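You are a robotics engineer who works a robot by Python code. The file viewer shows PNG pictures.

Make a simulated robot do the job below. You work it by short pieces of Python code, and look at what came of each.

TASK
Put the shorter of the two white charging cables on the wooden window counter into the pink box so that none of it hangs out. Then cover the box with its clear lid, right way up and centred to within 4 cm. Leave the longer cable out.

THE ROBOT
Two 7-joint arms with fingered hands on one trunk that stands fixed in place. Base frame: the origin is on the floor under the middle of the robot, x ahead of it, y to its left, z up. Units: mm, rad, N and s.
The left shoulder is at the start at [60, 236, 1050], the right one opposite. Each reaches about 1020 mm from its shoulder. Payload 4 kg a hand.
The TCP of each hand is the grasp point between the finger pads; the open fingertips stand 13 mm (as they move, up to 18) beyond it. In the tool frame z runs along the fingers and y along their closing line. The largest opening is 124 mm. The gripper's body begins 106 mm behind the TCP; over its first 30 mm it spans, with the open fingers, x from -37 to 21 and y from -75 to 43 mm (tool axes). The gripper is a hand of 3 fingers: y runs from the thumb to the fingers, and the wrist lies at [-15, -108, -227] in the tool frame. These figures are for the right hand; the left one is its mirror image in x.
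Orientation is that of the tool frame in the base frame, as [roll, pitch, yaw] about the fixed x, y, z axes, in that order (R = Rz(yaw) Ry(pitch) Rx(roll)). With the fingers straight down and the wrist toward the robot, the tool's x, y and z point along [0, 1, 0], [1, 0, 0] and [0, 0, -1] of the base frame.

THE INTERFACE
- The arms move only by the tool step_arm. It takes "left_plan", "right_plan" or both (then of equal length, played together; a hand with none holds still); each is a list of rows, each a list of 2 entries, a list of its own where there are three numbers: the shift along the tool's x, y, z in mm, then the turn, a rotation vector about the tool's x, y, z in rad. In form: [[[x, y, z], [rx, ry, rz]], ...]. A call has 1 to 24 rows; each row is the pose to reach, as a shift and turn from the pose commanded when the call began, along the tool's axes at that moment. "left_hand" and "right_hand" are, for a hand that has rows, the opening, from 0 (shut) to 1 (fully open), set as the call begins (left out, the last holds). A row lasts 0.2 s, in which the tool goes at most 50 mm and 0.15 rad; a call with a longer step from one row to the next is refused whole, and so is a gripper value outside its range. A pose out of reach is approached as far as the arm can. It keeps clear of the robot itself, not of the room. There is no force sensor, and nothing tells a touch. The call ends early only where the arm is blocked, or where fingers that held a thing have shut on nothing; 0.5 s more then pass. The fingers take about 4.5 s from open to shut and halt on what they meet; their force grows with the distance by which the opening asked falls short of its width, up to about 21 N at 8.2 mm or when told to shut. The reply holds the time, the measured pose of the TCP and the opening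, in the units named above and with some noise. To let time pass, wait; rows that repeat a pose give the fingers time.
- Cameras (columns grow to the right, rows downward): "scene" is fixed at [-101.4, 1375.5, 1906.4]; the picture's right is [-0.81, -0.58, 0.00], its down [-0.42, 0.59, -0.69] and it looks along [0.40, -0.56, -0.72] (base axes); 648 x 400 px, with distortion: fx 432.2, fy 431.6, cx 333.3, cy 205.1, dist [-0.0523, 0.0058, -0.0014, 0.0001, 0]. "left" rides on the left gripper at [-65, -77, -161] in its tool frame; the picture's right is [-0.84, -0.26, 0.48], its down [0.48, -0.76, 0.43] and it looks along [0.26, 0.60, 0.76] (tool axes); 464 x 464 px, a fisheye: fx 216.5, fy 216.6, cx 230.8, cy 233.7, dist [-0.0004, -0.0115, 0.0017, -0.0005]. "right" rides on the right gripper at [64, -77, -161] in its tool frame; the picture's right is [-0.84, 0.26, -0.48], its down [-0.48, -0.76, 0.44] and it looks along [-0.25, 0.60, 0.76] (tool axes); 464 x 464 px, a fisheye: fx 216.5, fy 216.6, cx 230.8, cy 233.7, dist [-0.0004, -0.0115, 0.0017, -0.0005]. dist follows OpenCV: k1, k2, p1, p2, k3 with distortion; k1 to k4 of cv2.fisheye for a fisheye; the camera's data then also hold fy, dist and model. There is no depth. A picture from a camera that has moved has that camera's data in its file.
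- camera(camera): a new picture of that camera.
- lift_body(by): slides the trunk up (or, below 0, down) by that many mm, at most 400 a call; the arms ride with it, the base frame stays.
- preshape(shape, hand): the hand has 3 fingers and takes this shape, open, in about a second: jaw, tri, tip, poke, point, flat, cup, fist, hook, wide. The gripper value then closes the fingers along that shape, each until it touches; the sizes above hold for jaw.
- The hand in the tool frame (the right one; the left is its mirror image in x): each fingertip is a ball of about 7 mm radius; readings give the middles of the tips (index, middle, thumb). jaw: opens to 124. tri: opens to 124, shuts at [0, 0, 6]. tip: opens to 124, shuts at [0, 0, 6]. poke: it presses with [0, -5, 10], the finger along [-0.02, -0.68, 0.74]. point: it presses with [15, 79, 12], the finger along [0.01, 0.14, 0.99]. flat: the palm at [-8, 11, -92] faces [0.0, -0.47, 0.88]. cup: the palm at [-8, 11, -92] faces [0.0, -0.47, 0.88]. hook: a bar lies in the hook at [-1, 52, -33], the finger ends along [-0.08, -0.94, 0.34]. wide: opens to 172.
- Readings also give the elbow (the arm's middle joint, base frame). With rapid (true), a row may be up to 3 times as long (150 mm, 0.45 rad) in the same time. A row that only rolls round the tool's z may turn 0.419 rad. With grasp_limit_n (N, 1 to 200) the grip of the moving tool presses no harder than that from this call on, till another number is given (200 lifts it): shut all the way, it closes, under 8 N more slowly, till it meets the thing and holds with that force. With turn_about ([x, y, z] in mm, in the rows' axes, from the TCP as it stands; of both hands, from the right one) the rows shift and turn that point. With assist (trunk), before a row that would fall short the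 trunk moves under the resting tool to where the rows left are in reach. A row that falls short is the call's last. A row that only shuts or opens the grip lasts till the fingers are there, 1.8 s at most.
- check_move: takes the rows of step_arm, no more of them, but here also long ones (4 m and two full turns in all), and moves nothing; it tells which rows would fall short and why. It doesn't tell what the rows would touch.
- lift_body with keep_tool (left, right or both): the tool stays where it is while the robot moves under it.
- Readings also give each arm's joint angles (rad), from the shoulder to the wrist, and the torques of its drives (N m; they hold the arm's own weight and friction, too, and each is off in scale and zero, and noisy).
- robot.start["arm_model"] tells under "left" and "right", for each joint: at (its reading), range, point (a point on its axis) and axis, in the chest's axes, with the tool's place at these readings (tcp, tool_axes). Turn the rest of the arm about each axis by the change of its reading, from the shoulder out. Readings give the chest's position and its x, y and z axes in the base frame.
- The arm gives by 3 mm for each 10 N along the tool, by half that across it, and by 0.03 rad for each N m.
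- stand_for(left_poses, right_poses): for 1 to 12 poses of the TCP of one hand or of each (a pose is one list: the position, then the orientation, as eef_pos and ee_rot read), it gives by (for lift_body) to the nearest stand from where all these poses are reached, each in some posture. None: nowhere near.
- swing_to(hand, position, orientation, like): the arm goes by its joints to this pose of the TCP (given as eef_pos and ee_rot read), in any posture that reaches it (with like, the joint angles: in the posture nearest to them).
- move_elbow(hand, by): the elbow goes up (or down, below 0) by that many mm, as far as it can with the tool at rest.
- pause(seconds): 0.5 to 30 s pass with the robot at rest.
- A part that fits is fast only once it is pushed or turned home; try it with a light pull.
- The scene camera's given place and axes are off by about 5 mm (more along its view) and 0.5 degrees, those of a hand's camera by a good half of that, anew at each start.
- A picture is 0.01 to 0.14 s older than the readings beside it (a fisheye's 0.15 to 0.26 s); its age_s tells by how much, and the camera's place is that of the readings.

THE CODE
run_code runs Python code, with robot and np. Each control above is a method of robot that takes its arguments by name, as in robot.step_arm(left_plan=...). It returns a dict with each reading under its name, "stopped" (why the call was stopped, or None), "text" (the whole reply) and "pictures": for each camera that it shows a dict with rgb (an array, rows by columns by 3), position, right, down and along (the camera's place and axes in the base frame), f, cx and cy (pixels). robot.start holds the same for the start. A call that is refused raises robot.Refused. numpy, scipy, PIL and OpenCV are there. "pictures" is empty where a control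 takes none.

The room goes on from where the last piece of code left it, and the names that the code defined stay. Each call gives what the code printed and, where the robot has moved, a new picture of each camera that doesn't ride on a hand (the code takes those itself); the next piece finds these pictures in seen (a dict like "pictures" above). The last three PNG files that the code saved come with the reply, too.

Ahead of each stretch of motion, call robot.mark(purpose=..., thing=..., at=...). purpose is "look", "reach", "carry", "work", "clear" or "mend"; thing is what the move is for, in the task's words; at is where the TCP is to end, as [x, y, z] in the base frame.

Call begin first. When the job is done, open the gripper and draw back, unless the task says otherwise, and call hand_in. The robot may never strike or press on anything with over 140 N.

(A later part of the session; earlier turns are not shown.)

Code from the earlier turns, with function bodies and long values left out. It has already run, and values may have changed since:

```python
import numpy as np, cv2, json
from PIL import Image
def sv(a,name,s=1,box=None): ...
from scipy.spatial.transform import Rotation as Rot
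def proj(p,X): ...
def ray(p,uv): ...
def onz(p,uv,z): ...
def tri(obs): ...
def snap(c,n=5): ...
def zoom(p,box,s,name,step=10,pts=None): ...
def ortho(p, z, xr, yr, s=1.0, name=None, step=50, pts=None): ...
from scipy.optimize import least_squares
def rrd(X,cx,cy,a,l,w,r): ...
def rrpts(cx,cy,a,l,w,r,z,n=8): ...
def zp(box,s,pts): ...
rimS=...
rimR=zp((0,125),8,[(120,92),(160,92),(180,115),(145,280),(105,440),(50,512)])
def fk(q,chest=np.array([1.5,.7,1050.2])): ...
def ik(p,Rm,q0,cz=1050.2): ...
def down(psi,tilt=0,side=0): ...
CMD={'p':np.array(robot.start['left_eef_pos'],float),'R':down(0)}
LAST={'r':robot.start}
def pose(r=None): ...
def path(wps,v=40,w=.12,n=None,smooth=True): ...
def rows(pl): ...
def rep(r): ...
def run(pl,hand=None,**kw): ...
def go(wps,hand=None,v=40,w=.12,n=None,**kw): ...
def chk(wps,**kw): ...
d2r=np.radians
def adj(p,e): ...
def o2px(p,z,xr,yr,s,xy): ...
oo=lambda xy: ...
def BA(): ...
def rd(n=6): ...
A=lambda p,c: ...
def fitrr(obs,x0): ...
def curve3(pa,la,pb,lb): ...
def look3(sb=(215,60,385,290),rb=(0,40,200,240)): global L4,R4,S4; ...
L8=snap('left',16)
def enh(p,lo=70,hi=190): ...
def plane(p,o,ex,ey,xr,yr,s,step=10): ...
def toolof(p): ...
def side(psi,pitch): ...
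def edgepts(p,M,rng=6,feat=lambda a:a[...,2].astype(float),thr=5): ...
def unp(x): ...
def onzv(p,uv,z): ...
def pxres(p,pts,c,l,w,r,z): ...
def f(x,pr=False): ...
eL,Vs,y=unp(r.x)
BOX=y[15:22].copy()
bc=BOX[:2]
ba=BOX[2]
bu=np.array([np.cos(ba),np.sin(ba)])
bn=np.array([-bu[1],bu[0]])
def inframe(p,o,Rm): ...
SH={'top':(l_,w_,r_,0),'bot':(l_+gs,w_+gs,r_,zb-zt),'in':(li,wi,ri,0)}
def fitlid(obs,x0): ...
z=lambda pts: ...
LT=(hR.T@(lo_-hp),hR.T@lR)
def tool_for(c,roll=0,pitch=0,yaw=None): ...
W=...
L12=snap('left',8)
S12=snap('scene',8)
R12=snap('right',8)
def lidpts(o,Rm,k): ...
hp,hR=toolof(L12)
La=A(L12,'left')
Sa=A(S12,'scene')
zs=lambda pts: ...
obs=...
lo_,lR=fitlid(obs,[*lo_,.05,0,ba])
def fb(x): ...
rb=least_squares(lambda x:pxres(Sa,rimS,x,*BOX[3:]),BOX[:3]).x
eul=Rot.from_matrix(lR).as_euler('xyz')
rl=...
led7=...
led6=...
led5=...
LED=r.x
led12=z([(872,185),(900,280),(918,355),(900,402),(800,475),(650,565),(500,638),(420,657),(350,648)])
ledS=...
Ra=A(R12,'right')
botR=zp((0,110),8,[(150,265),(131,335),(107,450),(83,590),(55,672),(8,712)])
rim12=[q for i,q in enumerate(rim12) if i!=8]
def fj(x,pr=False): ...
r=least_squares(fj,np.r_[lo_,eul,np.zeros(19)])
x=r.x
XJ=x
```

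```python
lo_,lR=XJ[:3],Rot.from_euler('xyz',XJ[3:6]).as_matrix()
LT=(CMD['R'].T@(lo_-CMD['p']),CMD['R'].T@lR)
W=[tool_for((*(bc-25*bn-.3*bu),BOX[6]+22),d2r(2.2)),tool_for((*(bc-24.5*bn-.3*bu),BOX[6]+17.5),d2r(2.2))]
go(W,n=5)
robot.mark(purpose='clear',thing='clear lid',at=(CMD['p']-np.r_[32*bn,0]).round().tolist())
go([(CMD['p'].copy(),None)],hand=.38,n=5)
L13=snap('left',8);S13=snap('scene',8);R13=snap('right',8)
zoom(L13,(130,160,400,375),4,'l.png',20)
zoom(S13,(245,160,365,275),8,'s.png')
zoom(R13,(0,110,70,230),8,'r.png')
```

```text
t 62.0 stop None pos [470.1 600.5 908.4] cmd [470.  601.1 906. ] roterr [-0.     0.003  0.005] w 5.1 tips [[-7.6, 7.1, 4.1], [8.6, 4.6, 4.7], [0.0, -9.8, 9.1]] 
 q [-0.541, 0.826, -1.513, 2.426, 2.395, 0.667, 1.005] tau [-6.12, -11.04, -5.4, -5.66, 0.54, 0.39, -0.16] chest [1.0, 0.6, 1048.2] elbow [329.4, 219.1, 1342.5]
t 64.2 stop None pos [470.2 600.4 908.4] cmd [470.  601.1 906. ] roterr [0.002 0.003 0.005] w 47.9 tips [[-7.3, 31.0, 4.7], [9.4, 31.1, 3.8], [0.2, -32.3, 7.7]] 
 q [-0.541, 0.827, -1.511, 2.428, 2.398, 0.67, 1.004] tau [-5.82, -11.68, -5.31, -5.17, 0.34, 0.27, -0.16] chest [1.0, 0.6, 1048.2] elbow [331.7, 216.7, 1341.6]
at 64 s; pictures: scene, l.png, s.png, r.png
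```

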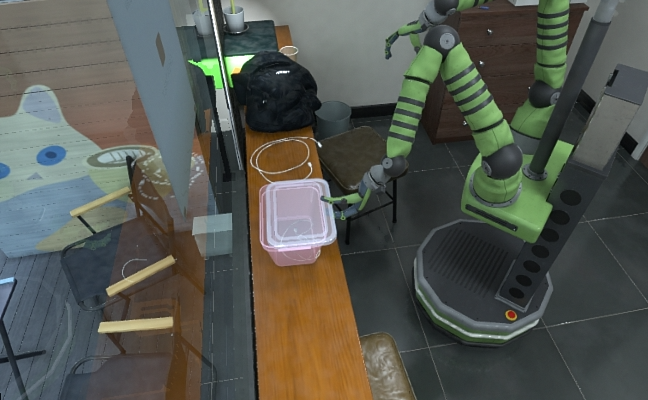

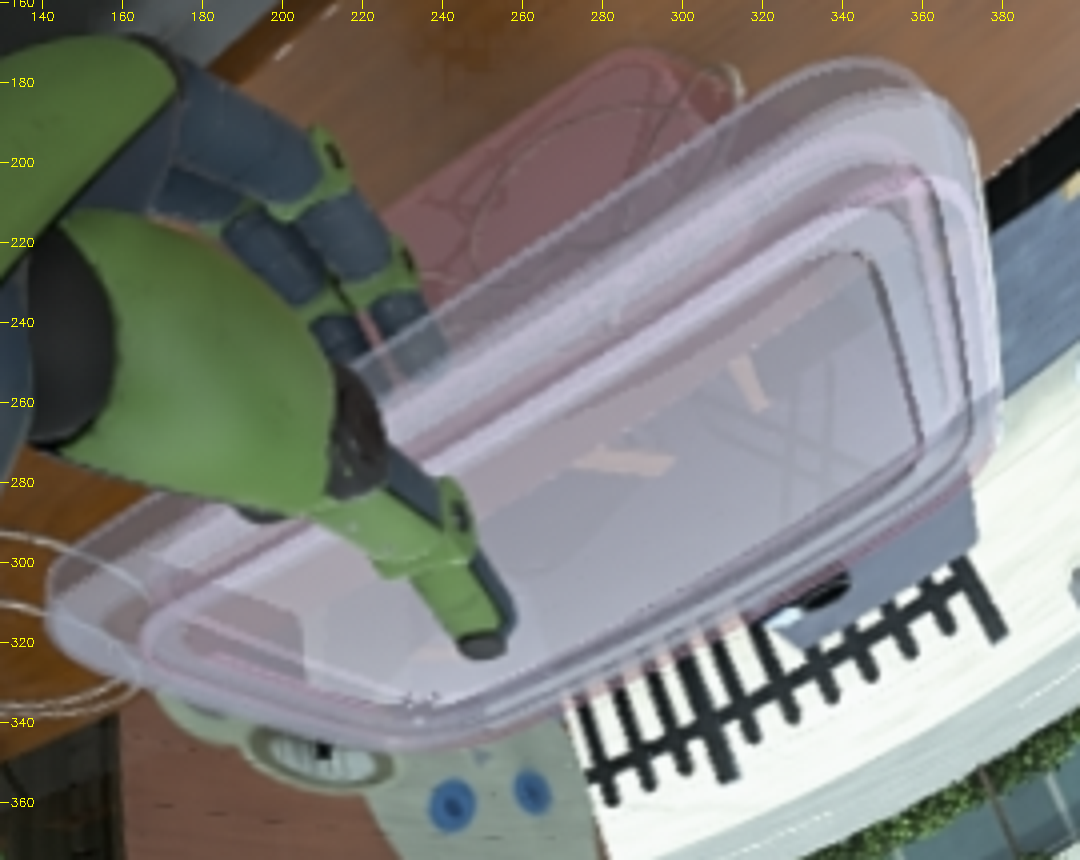

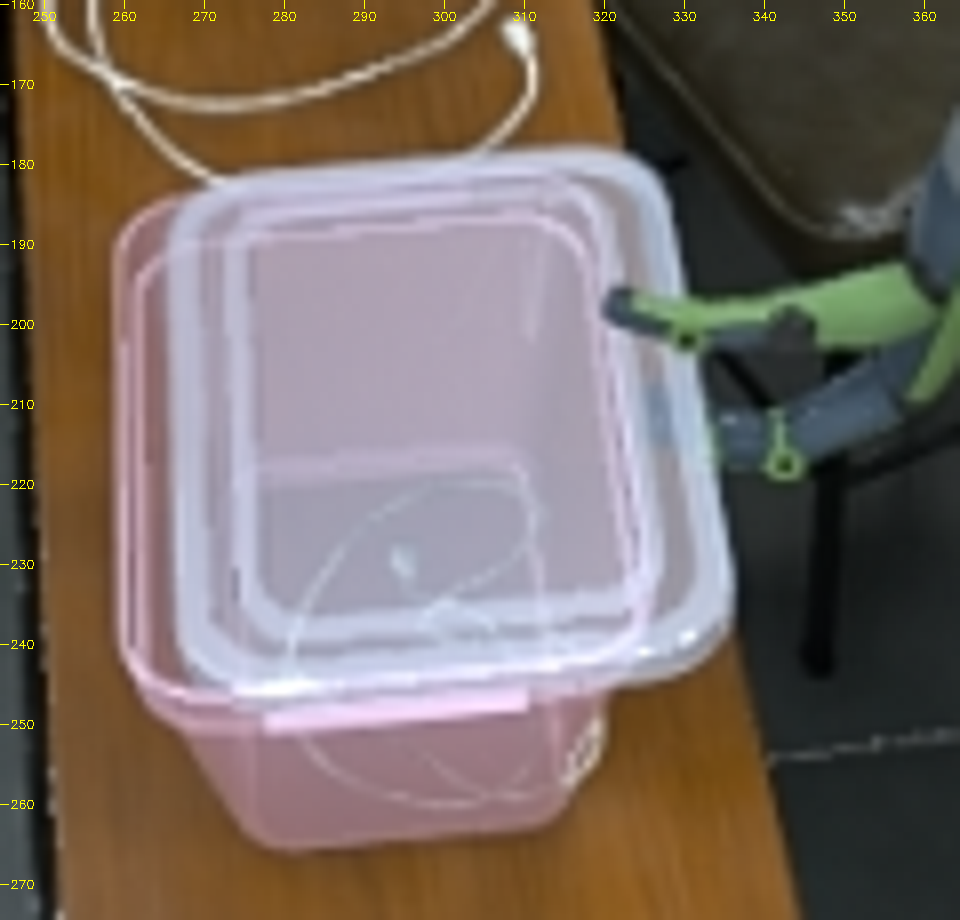

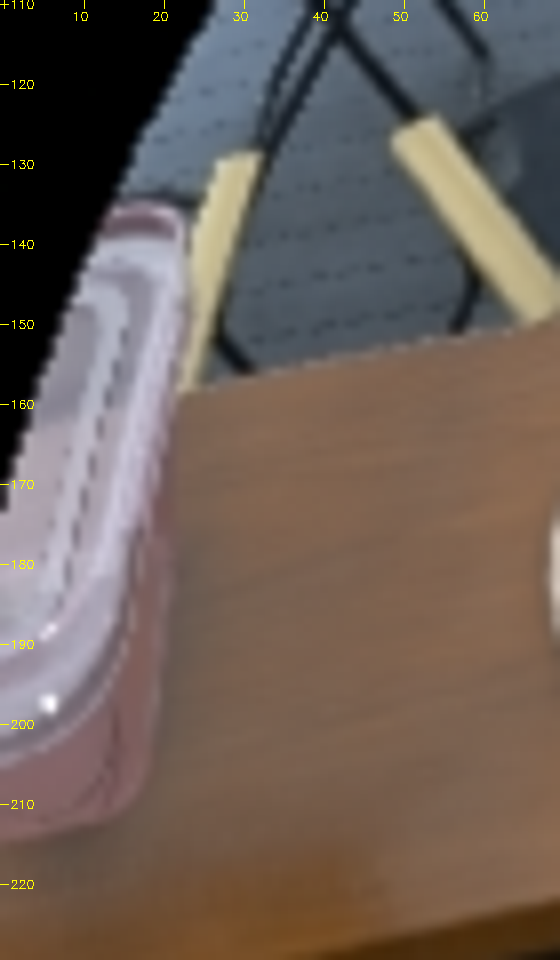

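```python
sg=np.array([3,3,3,.005,.005,.005])
cL=lambda p:adj(A(p,'left'),XJ[6:12]*sg);cS=lambda p:adj(A(p,'scene'),XJ[12:18]*sg);cR=lambda p:adj(A(p,'right'),XJ[18:24]*sg)
for k in ['top','bot','in']:SH[k]=tuple(np.array(SH[k])*(1+.012*XJ[24]))
def fit2(obs,x0):
    def f(x):
        Rm=Rot.from_euler('xyz',x[3:6]).as_matrix()
        return np.concatenate([pxres(inframe(p,x[:3],Rm),pts,(0,0,0),*SH[k])/(1 if p['model']=='fisheye' else .5) for p,k,pts in obs])
    r=least_squares(f,x0,loss='soft_l1');x=r.x
    print('lid rel box u,n,z',((x[:2]-bc)@bu).round(1),((x[:2]-bc)@bn).round(1),(x[2]-BOX[6]).round(1),np.degrees(x[3:6]-[0,0,ba]).round(2),'rms',r.fun.std().round(2))
    Rm=Rot.from_euler('xyz',x[3:6]).as_matrix()
    print('top above rim at far+u, far-u, near-u, near+u',[((Rm@[a,b,0])[2]+x[2]-BOX[6]).round(1) for a,b in [(130,95),(-130,95),(-130,-95),(130,-95)]])
    return x
z=lambda pts:zp((130,160),4,pts)
obs13=[(cL(L13),'bot',z([(440,308),(600,203),(770,90),(860,58),(910,68),(150,500),(75,545),(50,580)])),
(cL(L13),'top',z([(985,200),(1000,330),(1000,425),(960,480),(800,580),(600,677),(480,724),(410,735),(330,730),(200,700),(90,657)])),
(cL(L13),'in',z([(490,460),(650,358),(780,275),(845,250),(878,272),(903,350),(921,435),(893,477),(780,550),(600,648),(480,695),(420,704),(350,695)])),
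(cS(S13),'top',zs([(166,245),(188,198),(240,174),(420,158),(590,147),(655,168),(682,222),(711,400),(736,585),(715,645),(650,672),(450,685),(265,693),(200,672),(174,620),(170,400)])),
(cR(R13),'top',zp((0,110),8,[(105,236),(150,236),(180,250)]))]
X13=fit2(obs13,XJ[:6])
zoom(cR(R13),(0,110,70,230),8,'r.png',pts=np.r_[lidpts(X13[:3],Rot.from_euler('xyz',X13[3:]).as_matrix(),'top'),lidpts(X13[:3],Rot.from_euler('xyz',X13[3:]).as_matrix(),'bot')])
```

```text
lid rel box u,n,z 0.8 -26.1 2.8 [-1.06  0.47 -0.05] rms 1.38
top above rim at far+u, far-u, near-u, near+u [np.float64(0.0), np.float64(2.1), np.float64(5.6), np.float64(3.5)]
at 64 s; pictures: r.png
```

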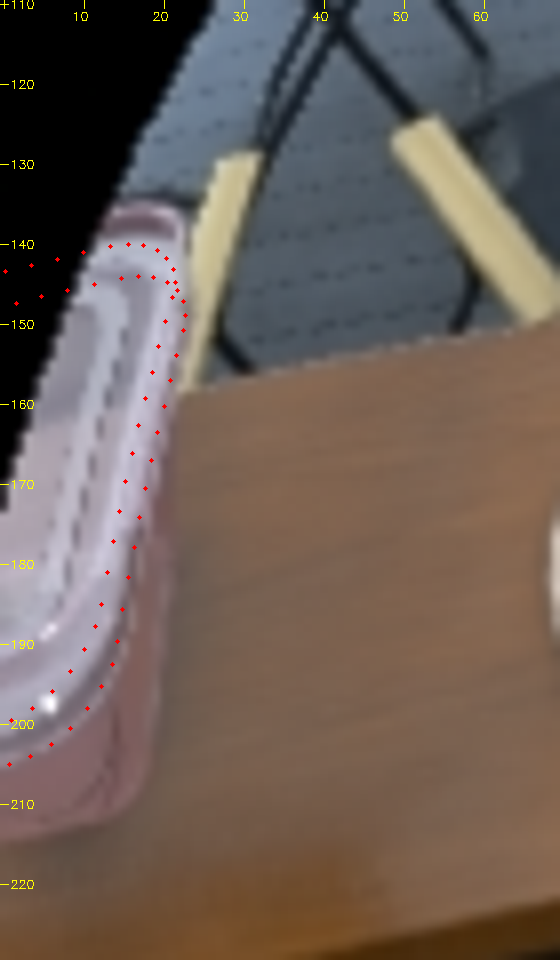

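```python
pr=CMD['p'].copy();N3=np.r_[bn,0];UP=np.array([0,0,1.])
robot.mark(purpose='reach',thing='clear lid',at=(pr-28*N3+15*UP).round().tolist())
go([(pr-4*N3-6*UP,None),(pr-25*N3-6*UP,None),(pr-32*N3+4*UP,None),(pr-29*N3+15*UP,None)],v=8)
robot.mark(purpose='work',thing='clear lid',at=(pr-4*N3+15*UP).round().tolist())
go([(pr-4*N3+15*UP,None)],v=5)
L14=snap('left',8);S14=snap('scene',8);R14=snap('right',8)
zoom(L14,(130,160,400,375),4,'l.png',20)
zoom(S14,(245,160,365,275),8,'s.png')
zoom(R14,(0,110,70,230),8,'r.png')
```

```text
t 66.4 stop None pos [448.2 580.7 922.6] cmd [448.7 581.4 921. ] roterr [-0.001 -0.004 -0.004] w 47.9 tips [[-7.3, 31.0, 4.7], [9.4, 31.1, 3.8], [0.2, -32.3, 7.7]] 
 q [-0.648, 0.792, -1.595, 2.508, 2.386, 0.656, 0.993] tau [-6.48, -10.4, -5.06, -5.47, 0.35, 0.23, -0.14] chest [0.9, 0.5, 1048.2] elbow [309.1, 202.7, 1361.3]
t 68.1 stop None pos [465.3 596.7 922.9] cmd [467.1 598.4 921. ] roterr [ 0.002 -0.003 -0.005] w 47.7 tips [[-7.5, 29.5, 3.9], [9.4, 31.1, 3.8], [0.2, -32.3, 7.7]] 
 q [-0.597, 0.778, -1.557, 2.435, 2.36, 0.62, 1.019] tau [-5.73, -11.3, -4.8, -6.1, 0.29, 0.27, -0.12] chest [0.9, 0.5, 1048.2] elbow [312.4, 217.7, 1357.9]
at 68 s; pictures: scene, l.png, s.png, r.png
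```

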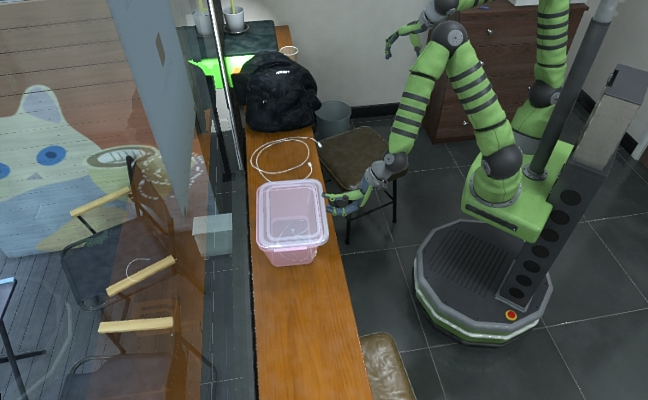

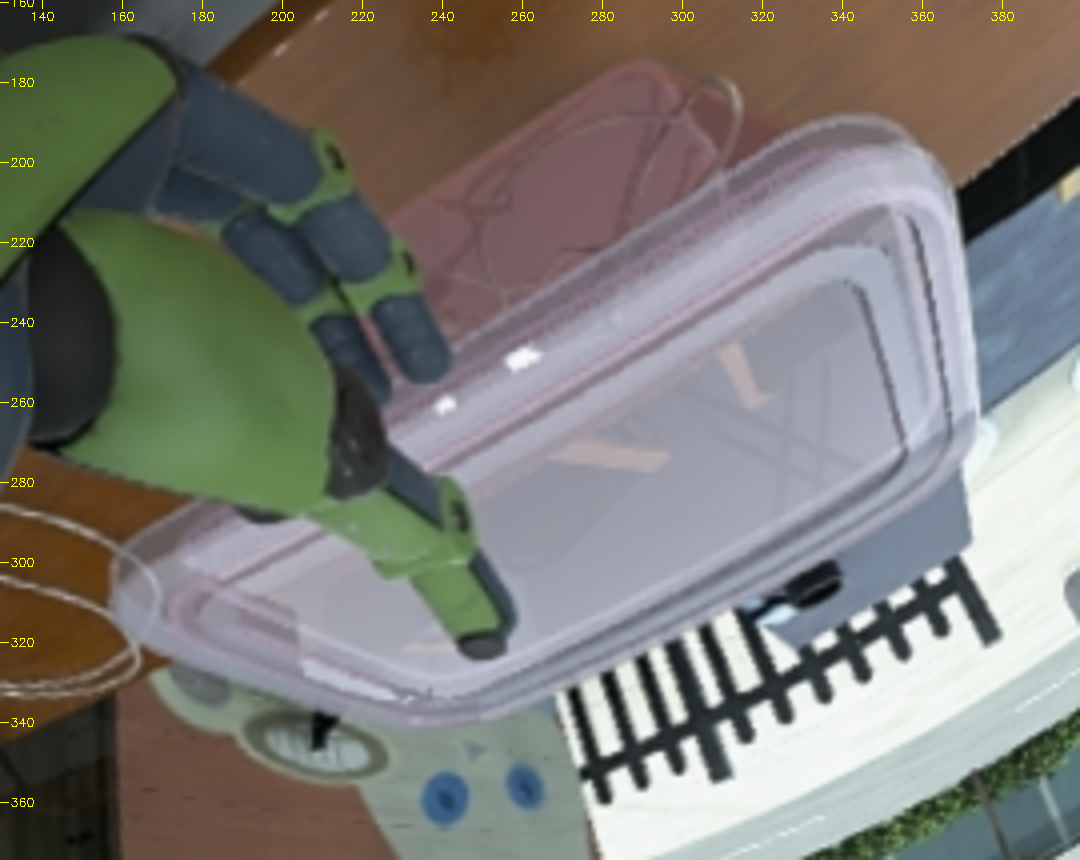

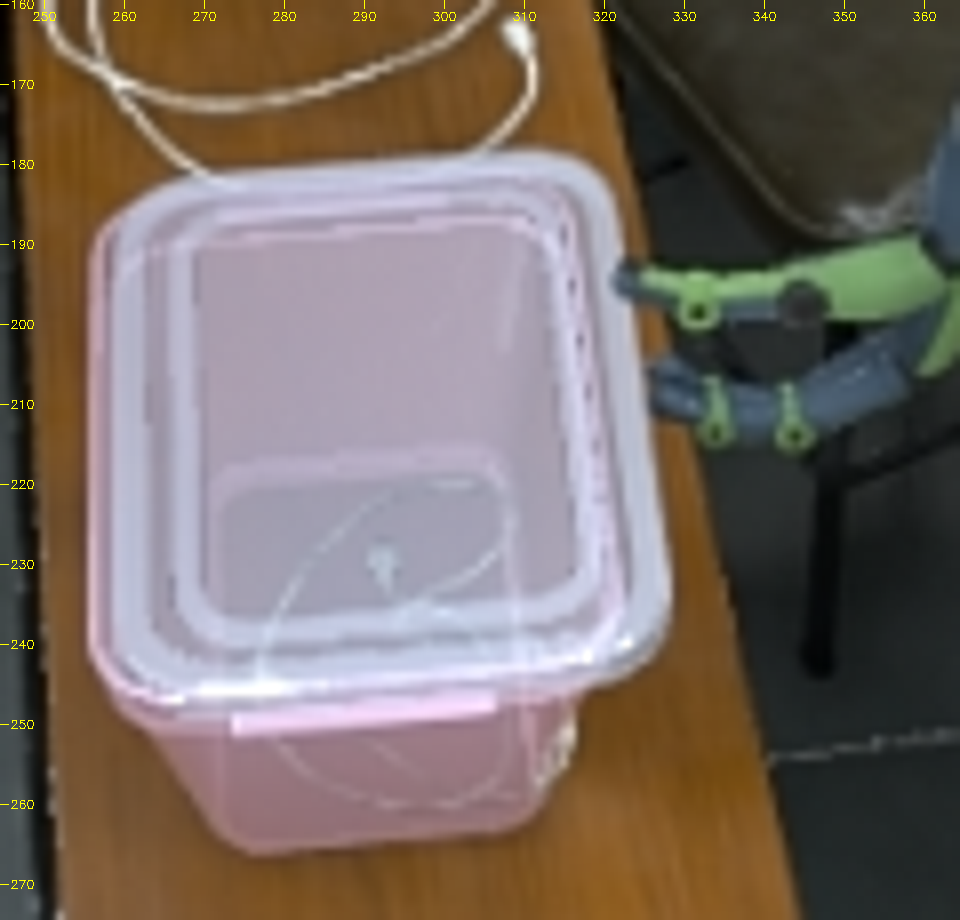

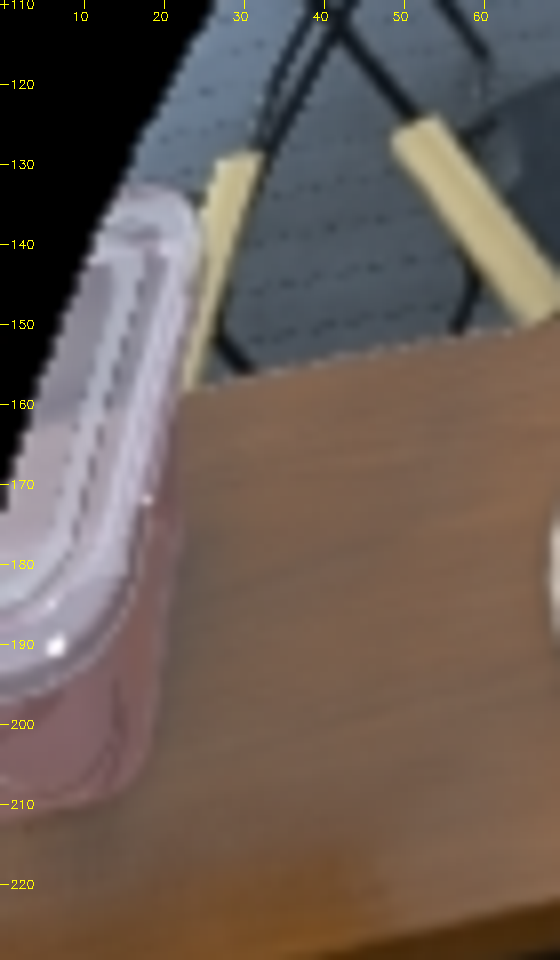

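```python
pr=CMD['p'].copy();U3=np.r_[bu,0]
W=[(pr-28*N3-5*U3+3*UP,None),(pr-75*N3-150*U3+150*UP,None)]
t=robot.check_move(left_plan=rows(path(W,v=22)))['text'];print(t)
if t.startswith('every row'):
    robot.mark(purpose='clear',thing='clear lid',at=W[-1][0].round().tolist())
    go(W,hand=1,v=22)
L15=snap('left',8);S15=snap('scene',10);R15=snap('right',8)
sv(L15['rgb'][::-1,::-1],'l.png',2)
zoom(S15,(240,125,345,275),7,'s.png')
zoom(R15,(0,110,170,230),6,'r.png')
```

```text
left hand would fall short: row 5, 6, 7, 8, 9, 10 (row 5: joint 4 at its end (1 is at the shoulder); short by 19.0 mm and 0.0 rad; another posture of the arm reaches the last pose; with assist the robot looks for a place from which the rows are in reach)
left fingertips at the last pose, as now bent (base frame): [[304.0, 663.0, 1042.0], [313.0, 649.0, 1041.0], [320.0, 665.0, 1103.0]]
at 68 s; pictures: scene, l.png, s.png, r.png
```

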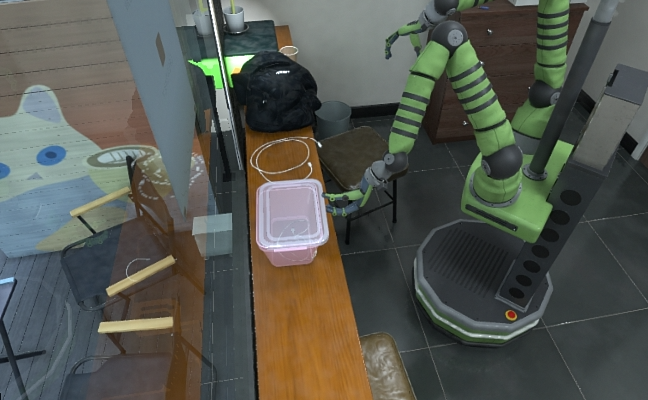

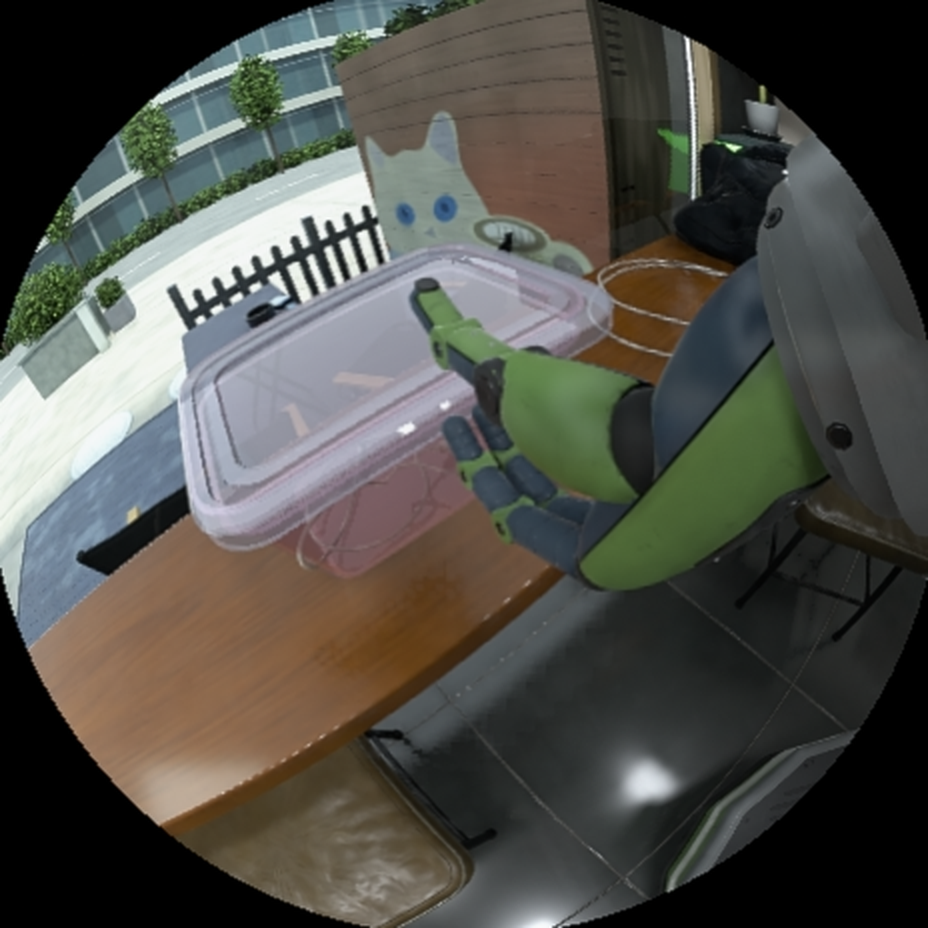

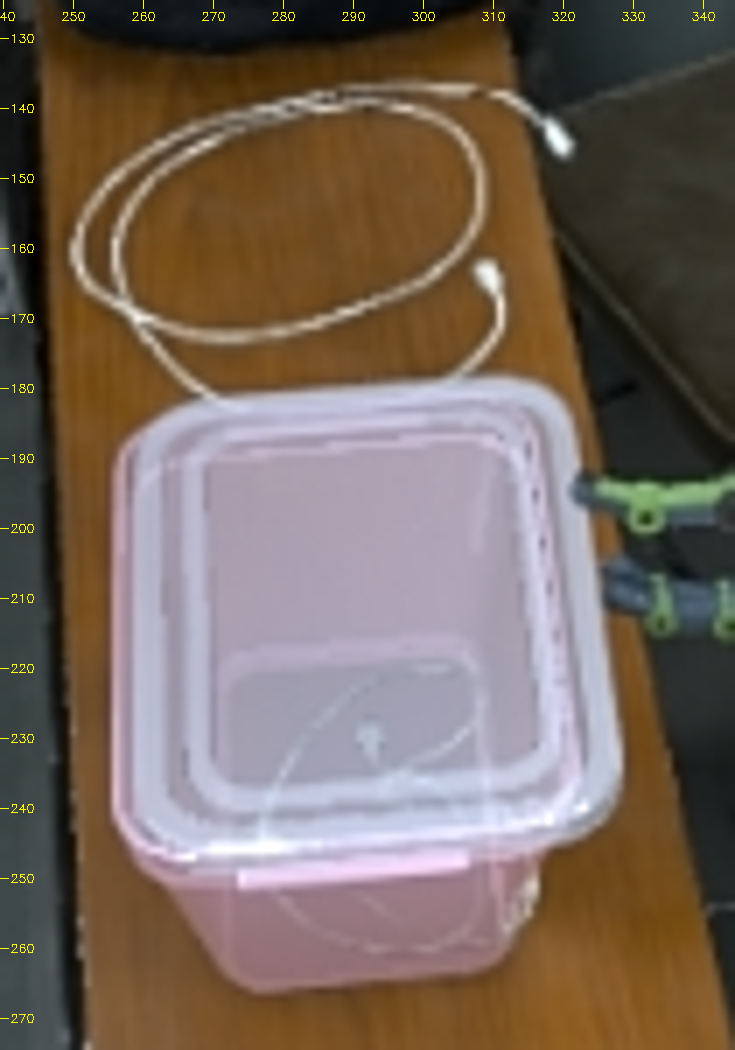

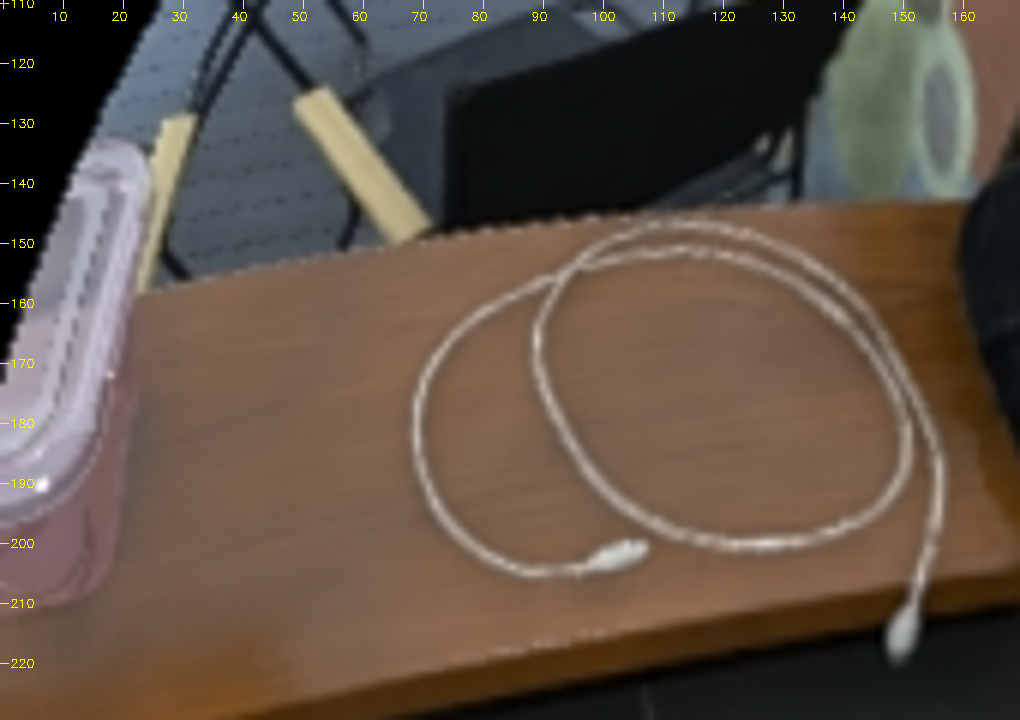

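```python
bpsi=ba+np.pi/2
Rup=Rot.from_rotvec(-U3*d2r(35)).as_matrix()@CMD['R'];print(Rup[:,2].round(2))
W=[(pr-24*N3+3*UP,None),(pr-115*N3+130*UP,Rup)]
t=robot.check_move(left_plan=rows(path(W,v=20)))['text'];print(t)
if t.startswith('every row') and Rup[2,2]<-.5:
    robot.mark(purpose='clear',thing='clear lid',at=W[-1][0].round().tolist())
    go(W,hand=1,v=20)
L15=snap('left',8);S15=snap('scene',10);R15=snap('right',8)
sv(L15['rgb'][::-1,::-1],'l.png',2)
zoom(S15,(245,160,365,275),8,'s.png')
Image.fromarray(plane(cL(L15),np.r_[bc+11*bn,BOX[6]+2],U3,-N3,(-170,170),(-140,130),3,20)).save('r.png')
```

```text
[ 0.55  0.43 -0.72]
every row is in reach
left fingertips at the last pose, as now bent (base frame): [[363.0, 514.0, 1028.0], [373.0, 500.0, 1028.0], [403.0, 538.0, 1070.0]]
t 72.3 stop None pos [ 382.6  518.8 1053.1] cmd [ 382.7  520.3 1051. ] roterr [-0.005 -0.001 -0.001] w 116.7 tips [[-8.1, 68.6, 5.2], [9.8, 68.2, 5.1], [-0.2, -69.2, 1.6]] 
 q [-1.002, 0.908, -2.211, 2.189, 0.742, 1.178, 2.372] tau [-4.93, -7.86, -5.46, -8.4, 0.09, -0.24, -0.04] chest [0.8, 0.3, 1048.6] elbow [245.7, 106.1, 1378.7]
at 75 s; pictures: scene, l.png, s.png, r.png
```

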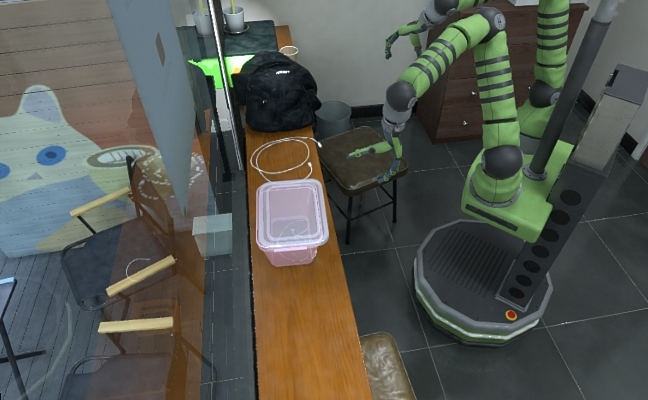

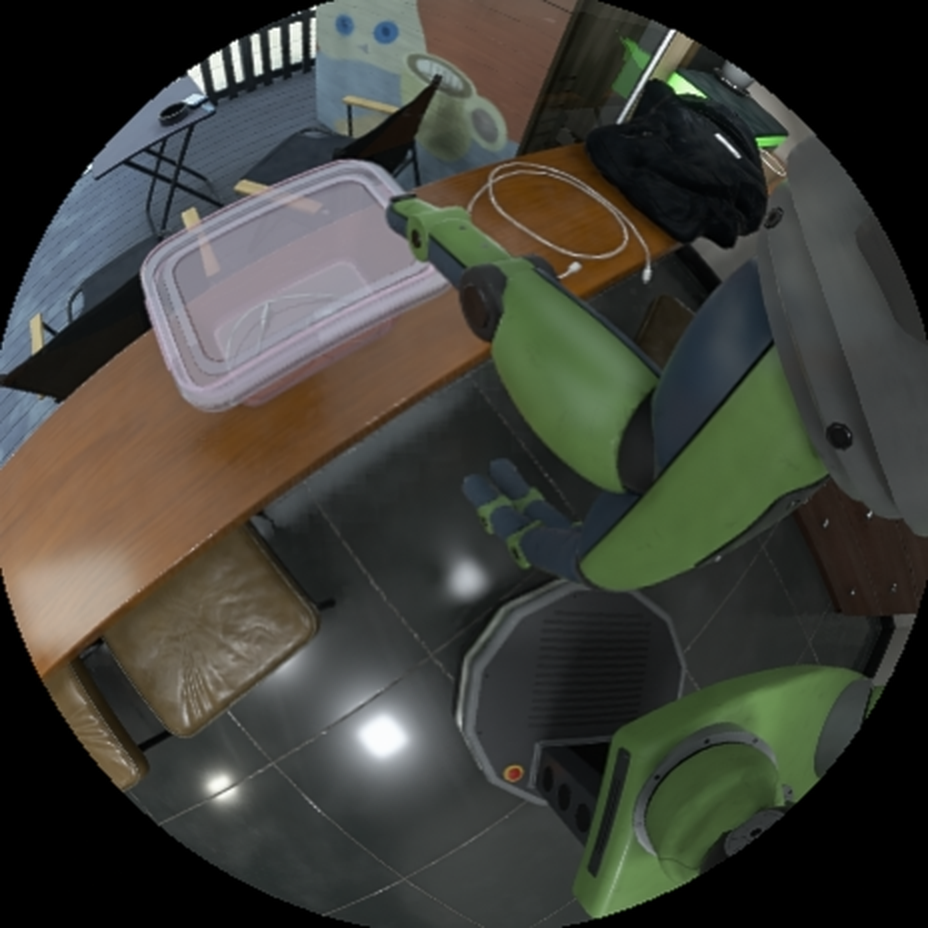

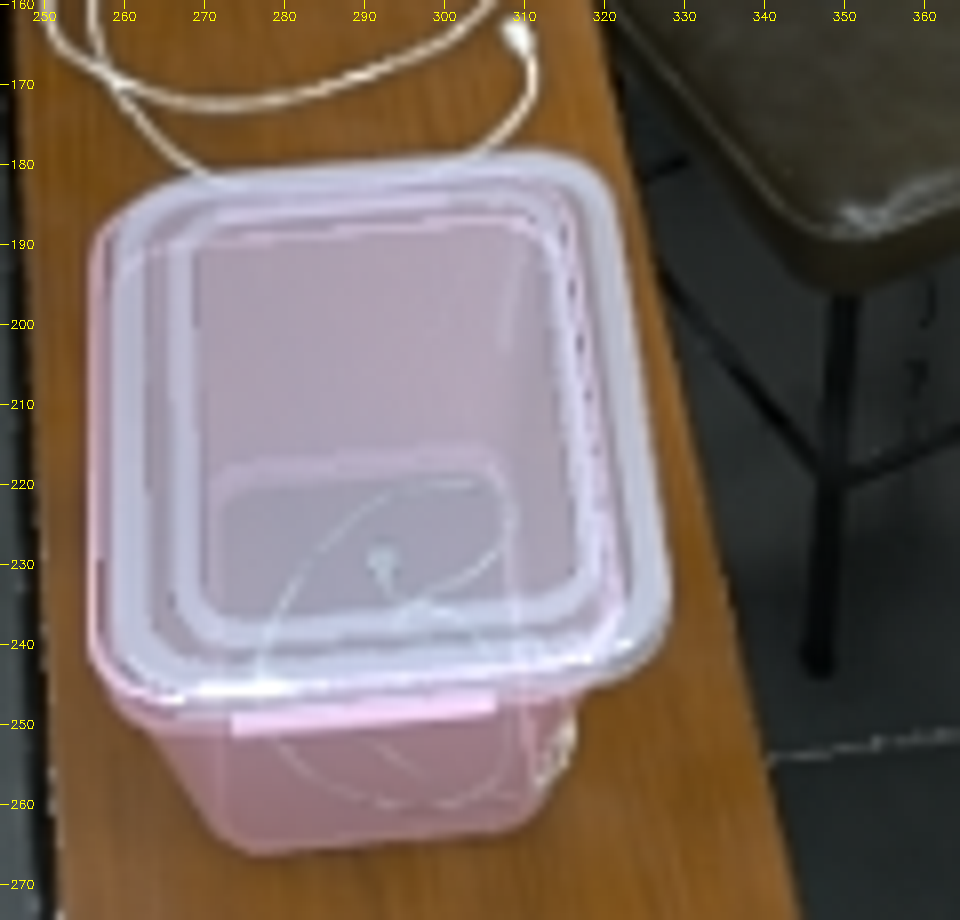

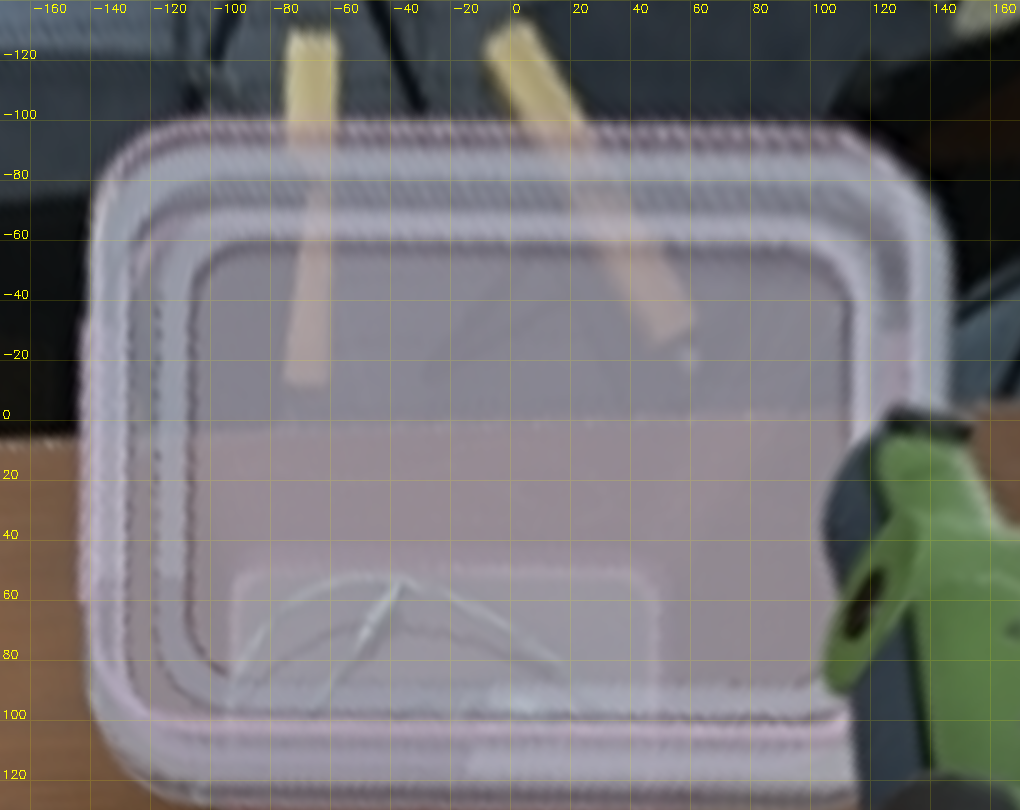

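```python
zoom(L14,(230,165,330,245),10,'l.png')
zoom(S15,(290,232,330,272),22,'s.png',5)
a=np.array(Image.fromarray(L8['rgb']).crop((335,85,455,185)).resize((720,600),Image.BICUBIC));b=np.array(Image.fromarray(L15['rgb']).crop((260,245,380,345)).resize((720,600),Image.BICUBIC))
Image.fromarray(np.hstack([a,b])).save('r.png')
Xb,e=tri([(Vs['7'],(242,362.3)),(Vs['10'],(179,392))]);print(Xb,e,(Xb[:2]-bc)@bu,(Xb[:2]-bc)@bn)
bot7=zp((170,160),4,[(400,490),(560,415),(700,350),(740,375),(790,480),(828,580),(805,630),(600,708),(410,770),(365,735),(335,560)])
r=least_squares(lambda x:pxres(Vs['7'],bot7,BOX[:3],*x,751),[190,130,20],loss='soft_l1');print(r.x,r.fun.round(1))
```

```text
[421.7174319  699.04569233 837.102629  ] [3.2, 3.2] -97.86848901790516 -82.27207415356123
[206.59787255 131.29542341 -26.03761055] [-1.5  0.  -0.1  0.9  0.9 -0.2  1.5 -0.3  0.2 -0.4 -1.9]
at 75 s; pictures: l.png, s.png, r.png
```

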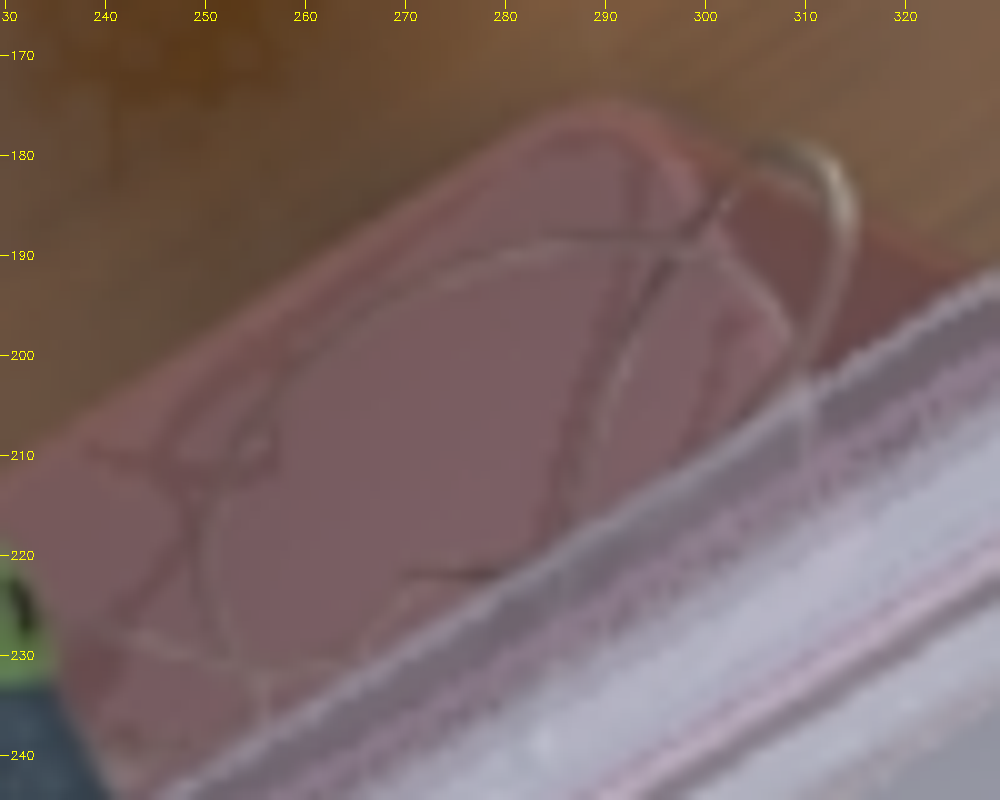

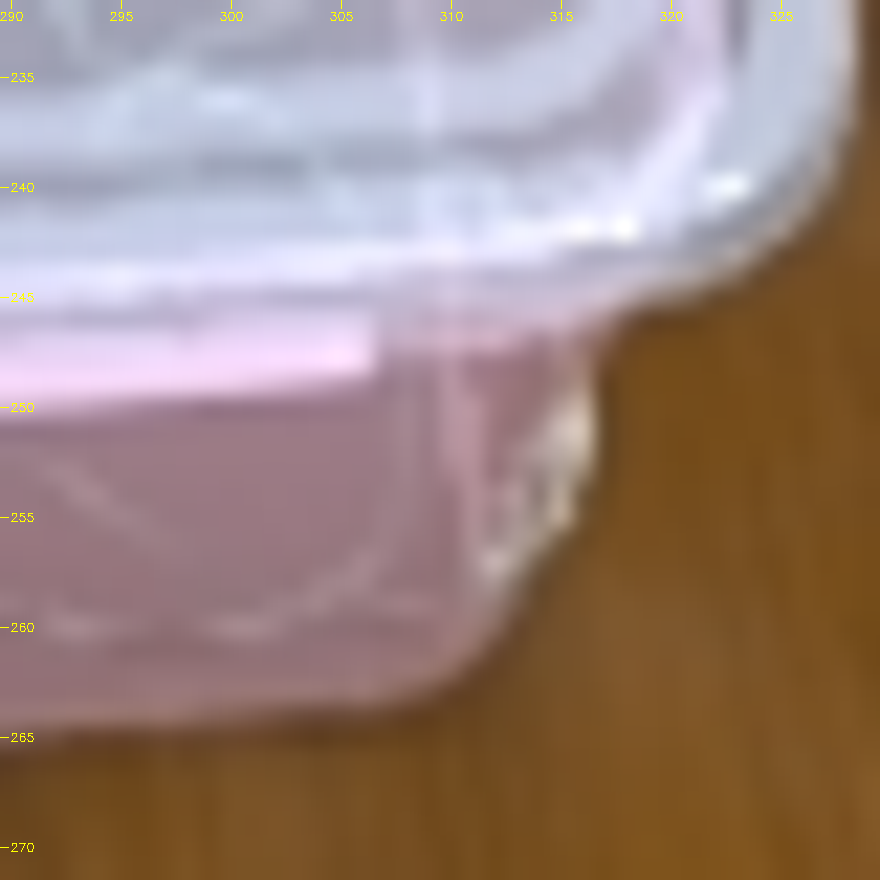

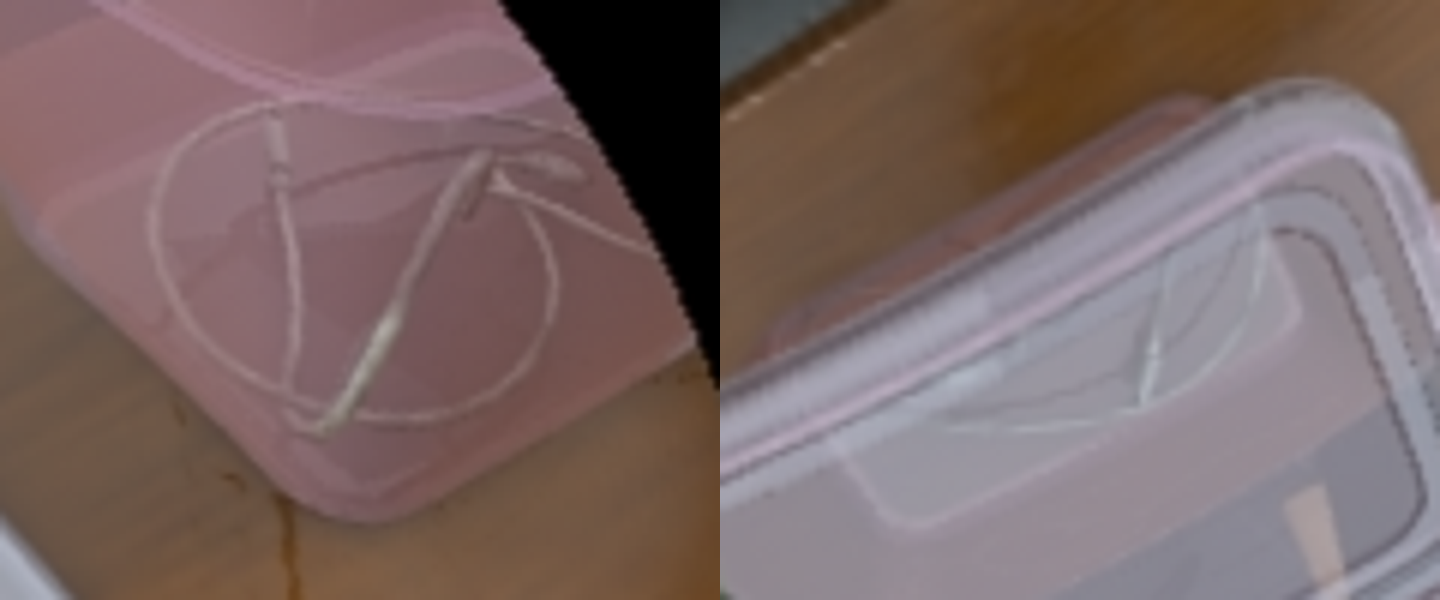

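```python
BR=Rot.from_euler('z',ba).as_matrix();Bo=np.r_[bc,0]
def curve(pa,la,pb,lb):
    lb=np.array(lb,float);t=np.linspace(0,len(lb)-1,150);lb=np.c_[np.interp(t,range(len(lb)),lb[:,0]),np.interp(t,range(len(lb)),lb[:,1])];out=[]
    for uv in la:
        c=[tri([(pa,uv),(pb,q)]) for q in lb];e=np.array([k[1][0] for k in c]);i=e.argmin();out.append((c[i][0],e[i]))
    return out
r=least_squares(lambda x:pxres(Vs['7'],bot7,BOX[:3],*x,15,751),[190,130],loss='soft_l1');BOT=r.x;print('floor',BOT)
c10=zp((100,275),6,[(540,490),(541,520),(536,550),(531,600),(527,640),(510,685),(480,708),(445,680),(428,620),(418,565)])
c8=zp((335,85),6,[(290,390),(298,418),(322,432),(345,408),(375,350),(400,305),(440,220),(480,155)])
c7=zp((170,160),4,[(380,695),(335,760),(310,795),(290,812),(330,780),(400,730),(470,665),(535,595)])
for nm,pb,lb in [('8',Vs['8'],c8),('7a',Vs['7'],c7[:4]),('7b',Vs['7'],c7[3:])]:
    print(nm)
    for Xq,e in curve(Vs['10'],c10,pb,lb):
        q=BR.T@(Xq-Bo);k=(q[2]-751)/(LED[3]-751);h=(BOT+(LED[:2]-BOT)*k)/2
        print(q.round(),e,'wall half sizes',h.round(),'margin',(h-abs(q[:2])).round(), proj(cL(L13),Xq).round())
zoom(L13,(230,165,330,245),8,'l.png')
```

```text
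floor [206.92091465 131.64274098]
8
[-93. -38. 764.] 1.5 wall half sizes [106.  69.] margin [13. 31.] [297. 190.]
[-101.  -48.  776.] 0.3 wall half sizes [109.  72.] margin [ 8. 24.] [302. 187.]
[-113.  -68.  790.] 0.0 wall half sizes [113.  76.] margin [-1.  8.] [308. 177.]
[-119.  -81.  807.] 0.1 wall half sizes [117.  80.] margin [-2. -1.] [314. 174.]
[-119.  -86.  819.] 0.0 wall half sizes [120.  83.] margin [ 0. -3.] [318. 176.]
[-111.  -87.  831.] 0.1 wall half sizes [122.  86.] margin [11. -0.] [317. 184.]
[-92. -79. 836.] 0.1 wall half sizes [124.  88.] margin [31.  8.] [308. 200.]
[-65. -63. 825.] 0.0 wall half sizes [121.  85.] margin [56. 22.] [291. 215.]
[-43. -43. 801.] 0.0 wall half sizes [115.  79.] margin [72. 36.] [277. 222.]
[-25. -24. 777.] 0.0 wall half sizes [110.  72.] margin [84. 48.] [267. 225.]
7a
[-100.  -44.  765.] 0.0 wall half sizes [107.  69.] margin [ 7. 26.] [299. 186.]
[-115.  -65.  781.] 0.0 wall half sizes [110.  73.] margin [-4.  8.] [307. 175.]
[-116.  -71.  791.] 0.0 wall half sizes [113.  76.] margin [-3.  5.] [309. 175.]
[-116.  -77.  806.] 0.0 wall half sizes [117.  80.] margin [1. 3.] [313. 177.]
[-111.  -78.  818.] 0.9 wall half sizes [119.  83.] margin [8. 5.] [314. 183.]
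[-104.  -79.  831.] 0.4 wall half sizes [122.  86.] margin [18.  7.] [314. 191.]
[-73. -58. 835.] 0.0 wall half sizes [123.  87.] margin [50. 29.] [301. 218.]
[-60. -49. 826.] 5.5 wall half sizes [121.  85.] margin [61. 36.] [292. 224.]
[-63. -49. 807.] 10.7 wall half sizes [117.  80.] margin [54. 31.] [288. 214.]
[-66. -49. 790.] 14.6 wall half sizes [113.  76.] margin [46. 27.] [286. 205.]
7b
[-116.  -65.  771.] 0.0 wall half sizes [108.  71.] margin [-8.  6.] [304. 171.]
[-118.  -70.  782.] 0.0 wall half sizes [111.  74.] margin [-8.  4.] [308. 172.]
[-117.  -72.  791.] 0.0 wall half sizes [113.  76.] margin [-4.  4.] [309. 174.]
[-116.  -77.  806.] 0.0 wall half sizes [117.  80.] margin [1. 3.] [313. 177.]
[-112.  -78.  818.] 0.9 wall half sizes [119.  83.] margin [8. 5.] [314. 183.]
[-104.  -80.  831.] 0.4 wall half sizes [122.  86.] margin [18.  7.] [314. 191.]
[-87. -73. 836.] 0.0 wall half sizes [124.  87.] margin [36. 14.] [306. 205.]
[-63. -60. 825.] 0.0 wall half sizes [121.  85.] margin [58. 24.] [290. 217.]
[-43. -43. 801.] 0.0 wall half sizes [115.  79.] margin [72. 36.] [277. 222.]
[-24. -23. 777.] 0.0 wall half sizes [110.  72.] margin [85. 49.] [267. 226.]
at 75 s; pictures: l.png
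```

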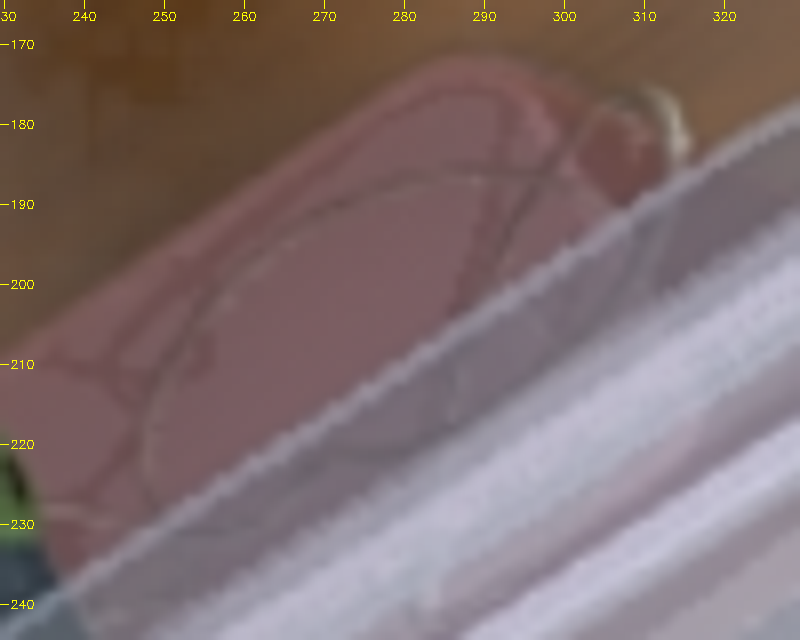

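Request:
hand_in()

```text
Handed in.
```

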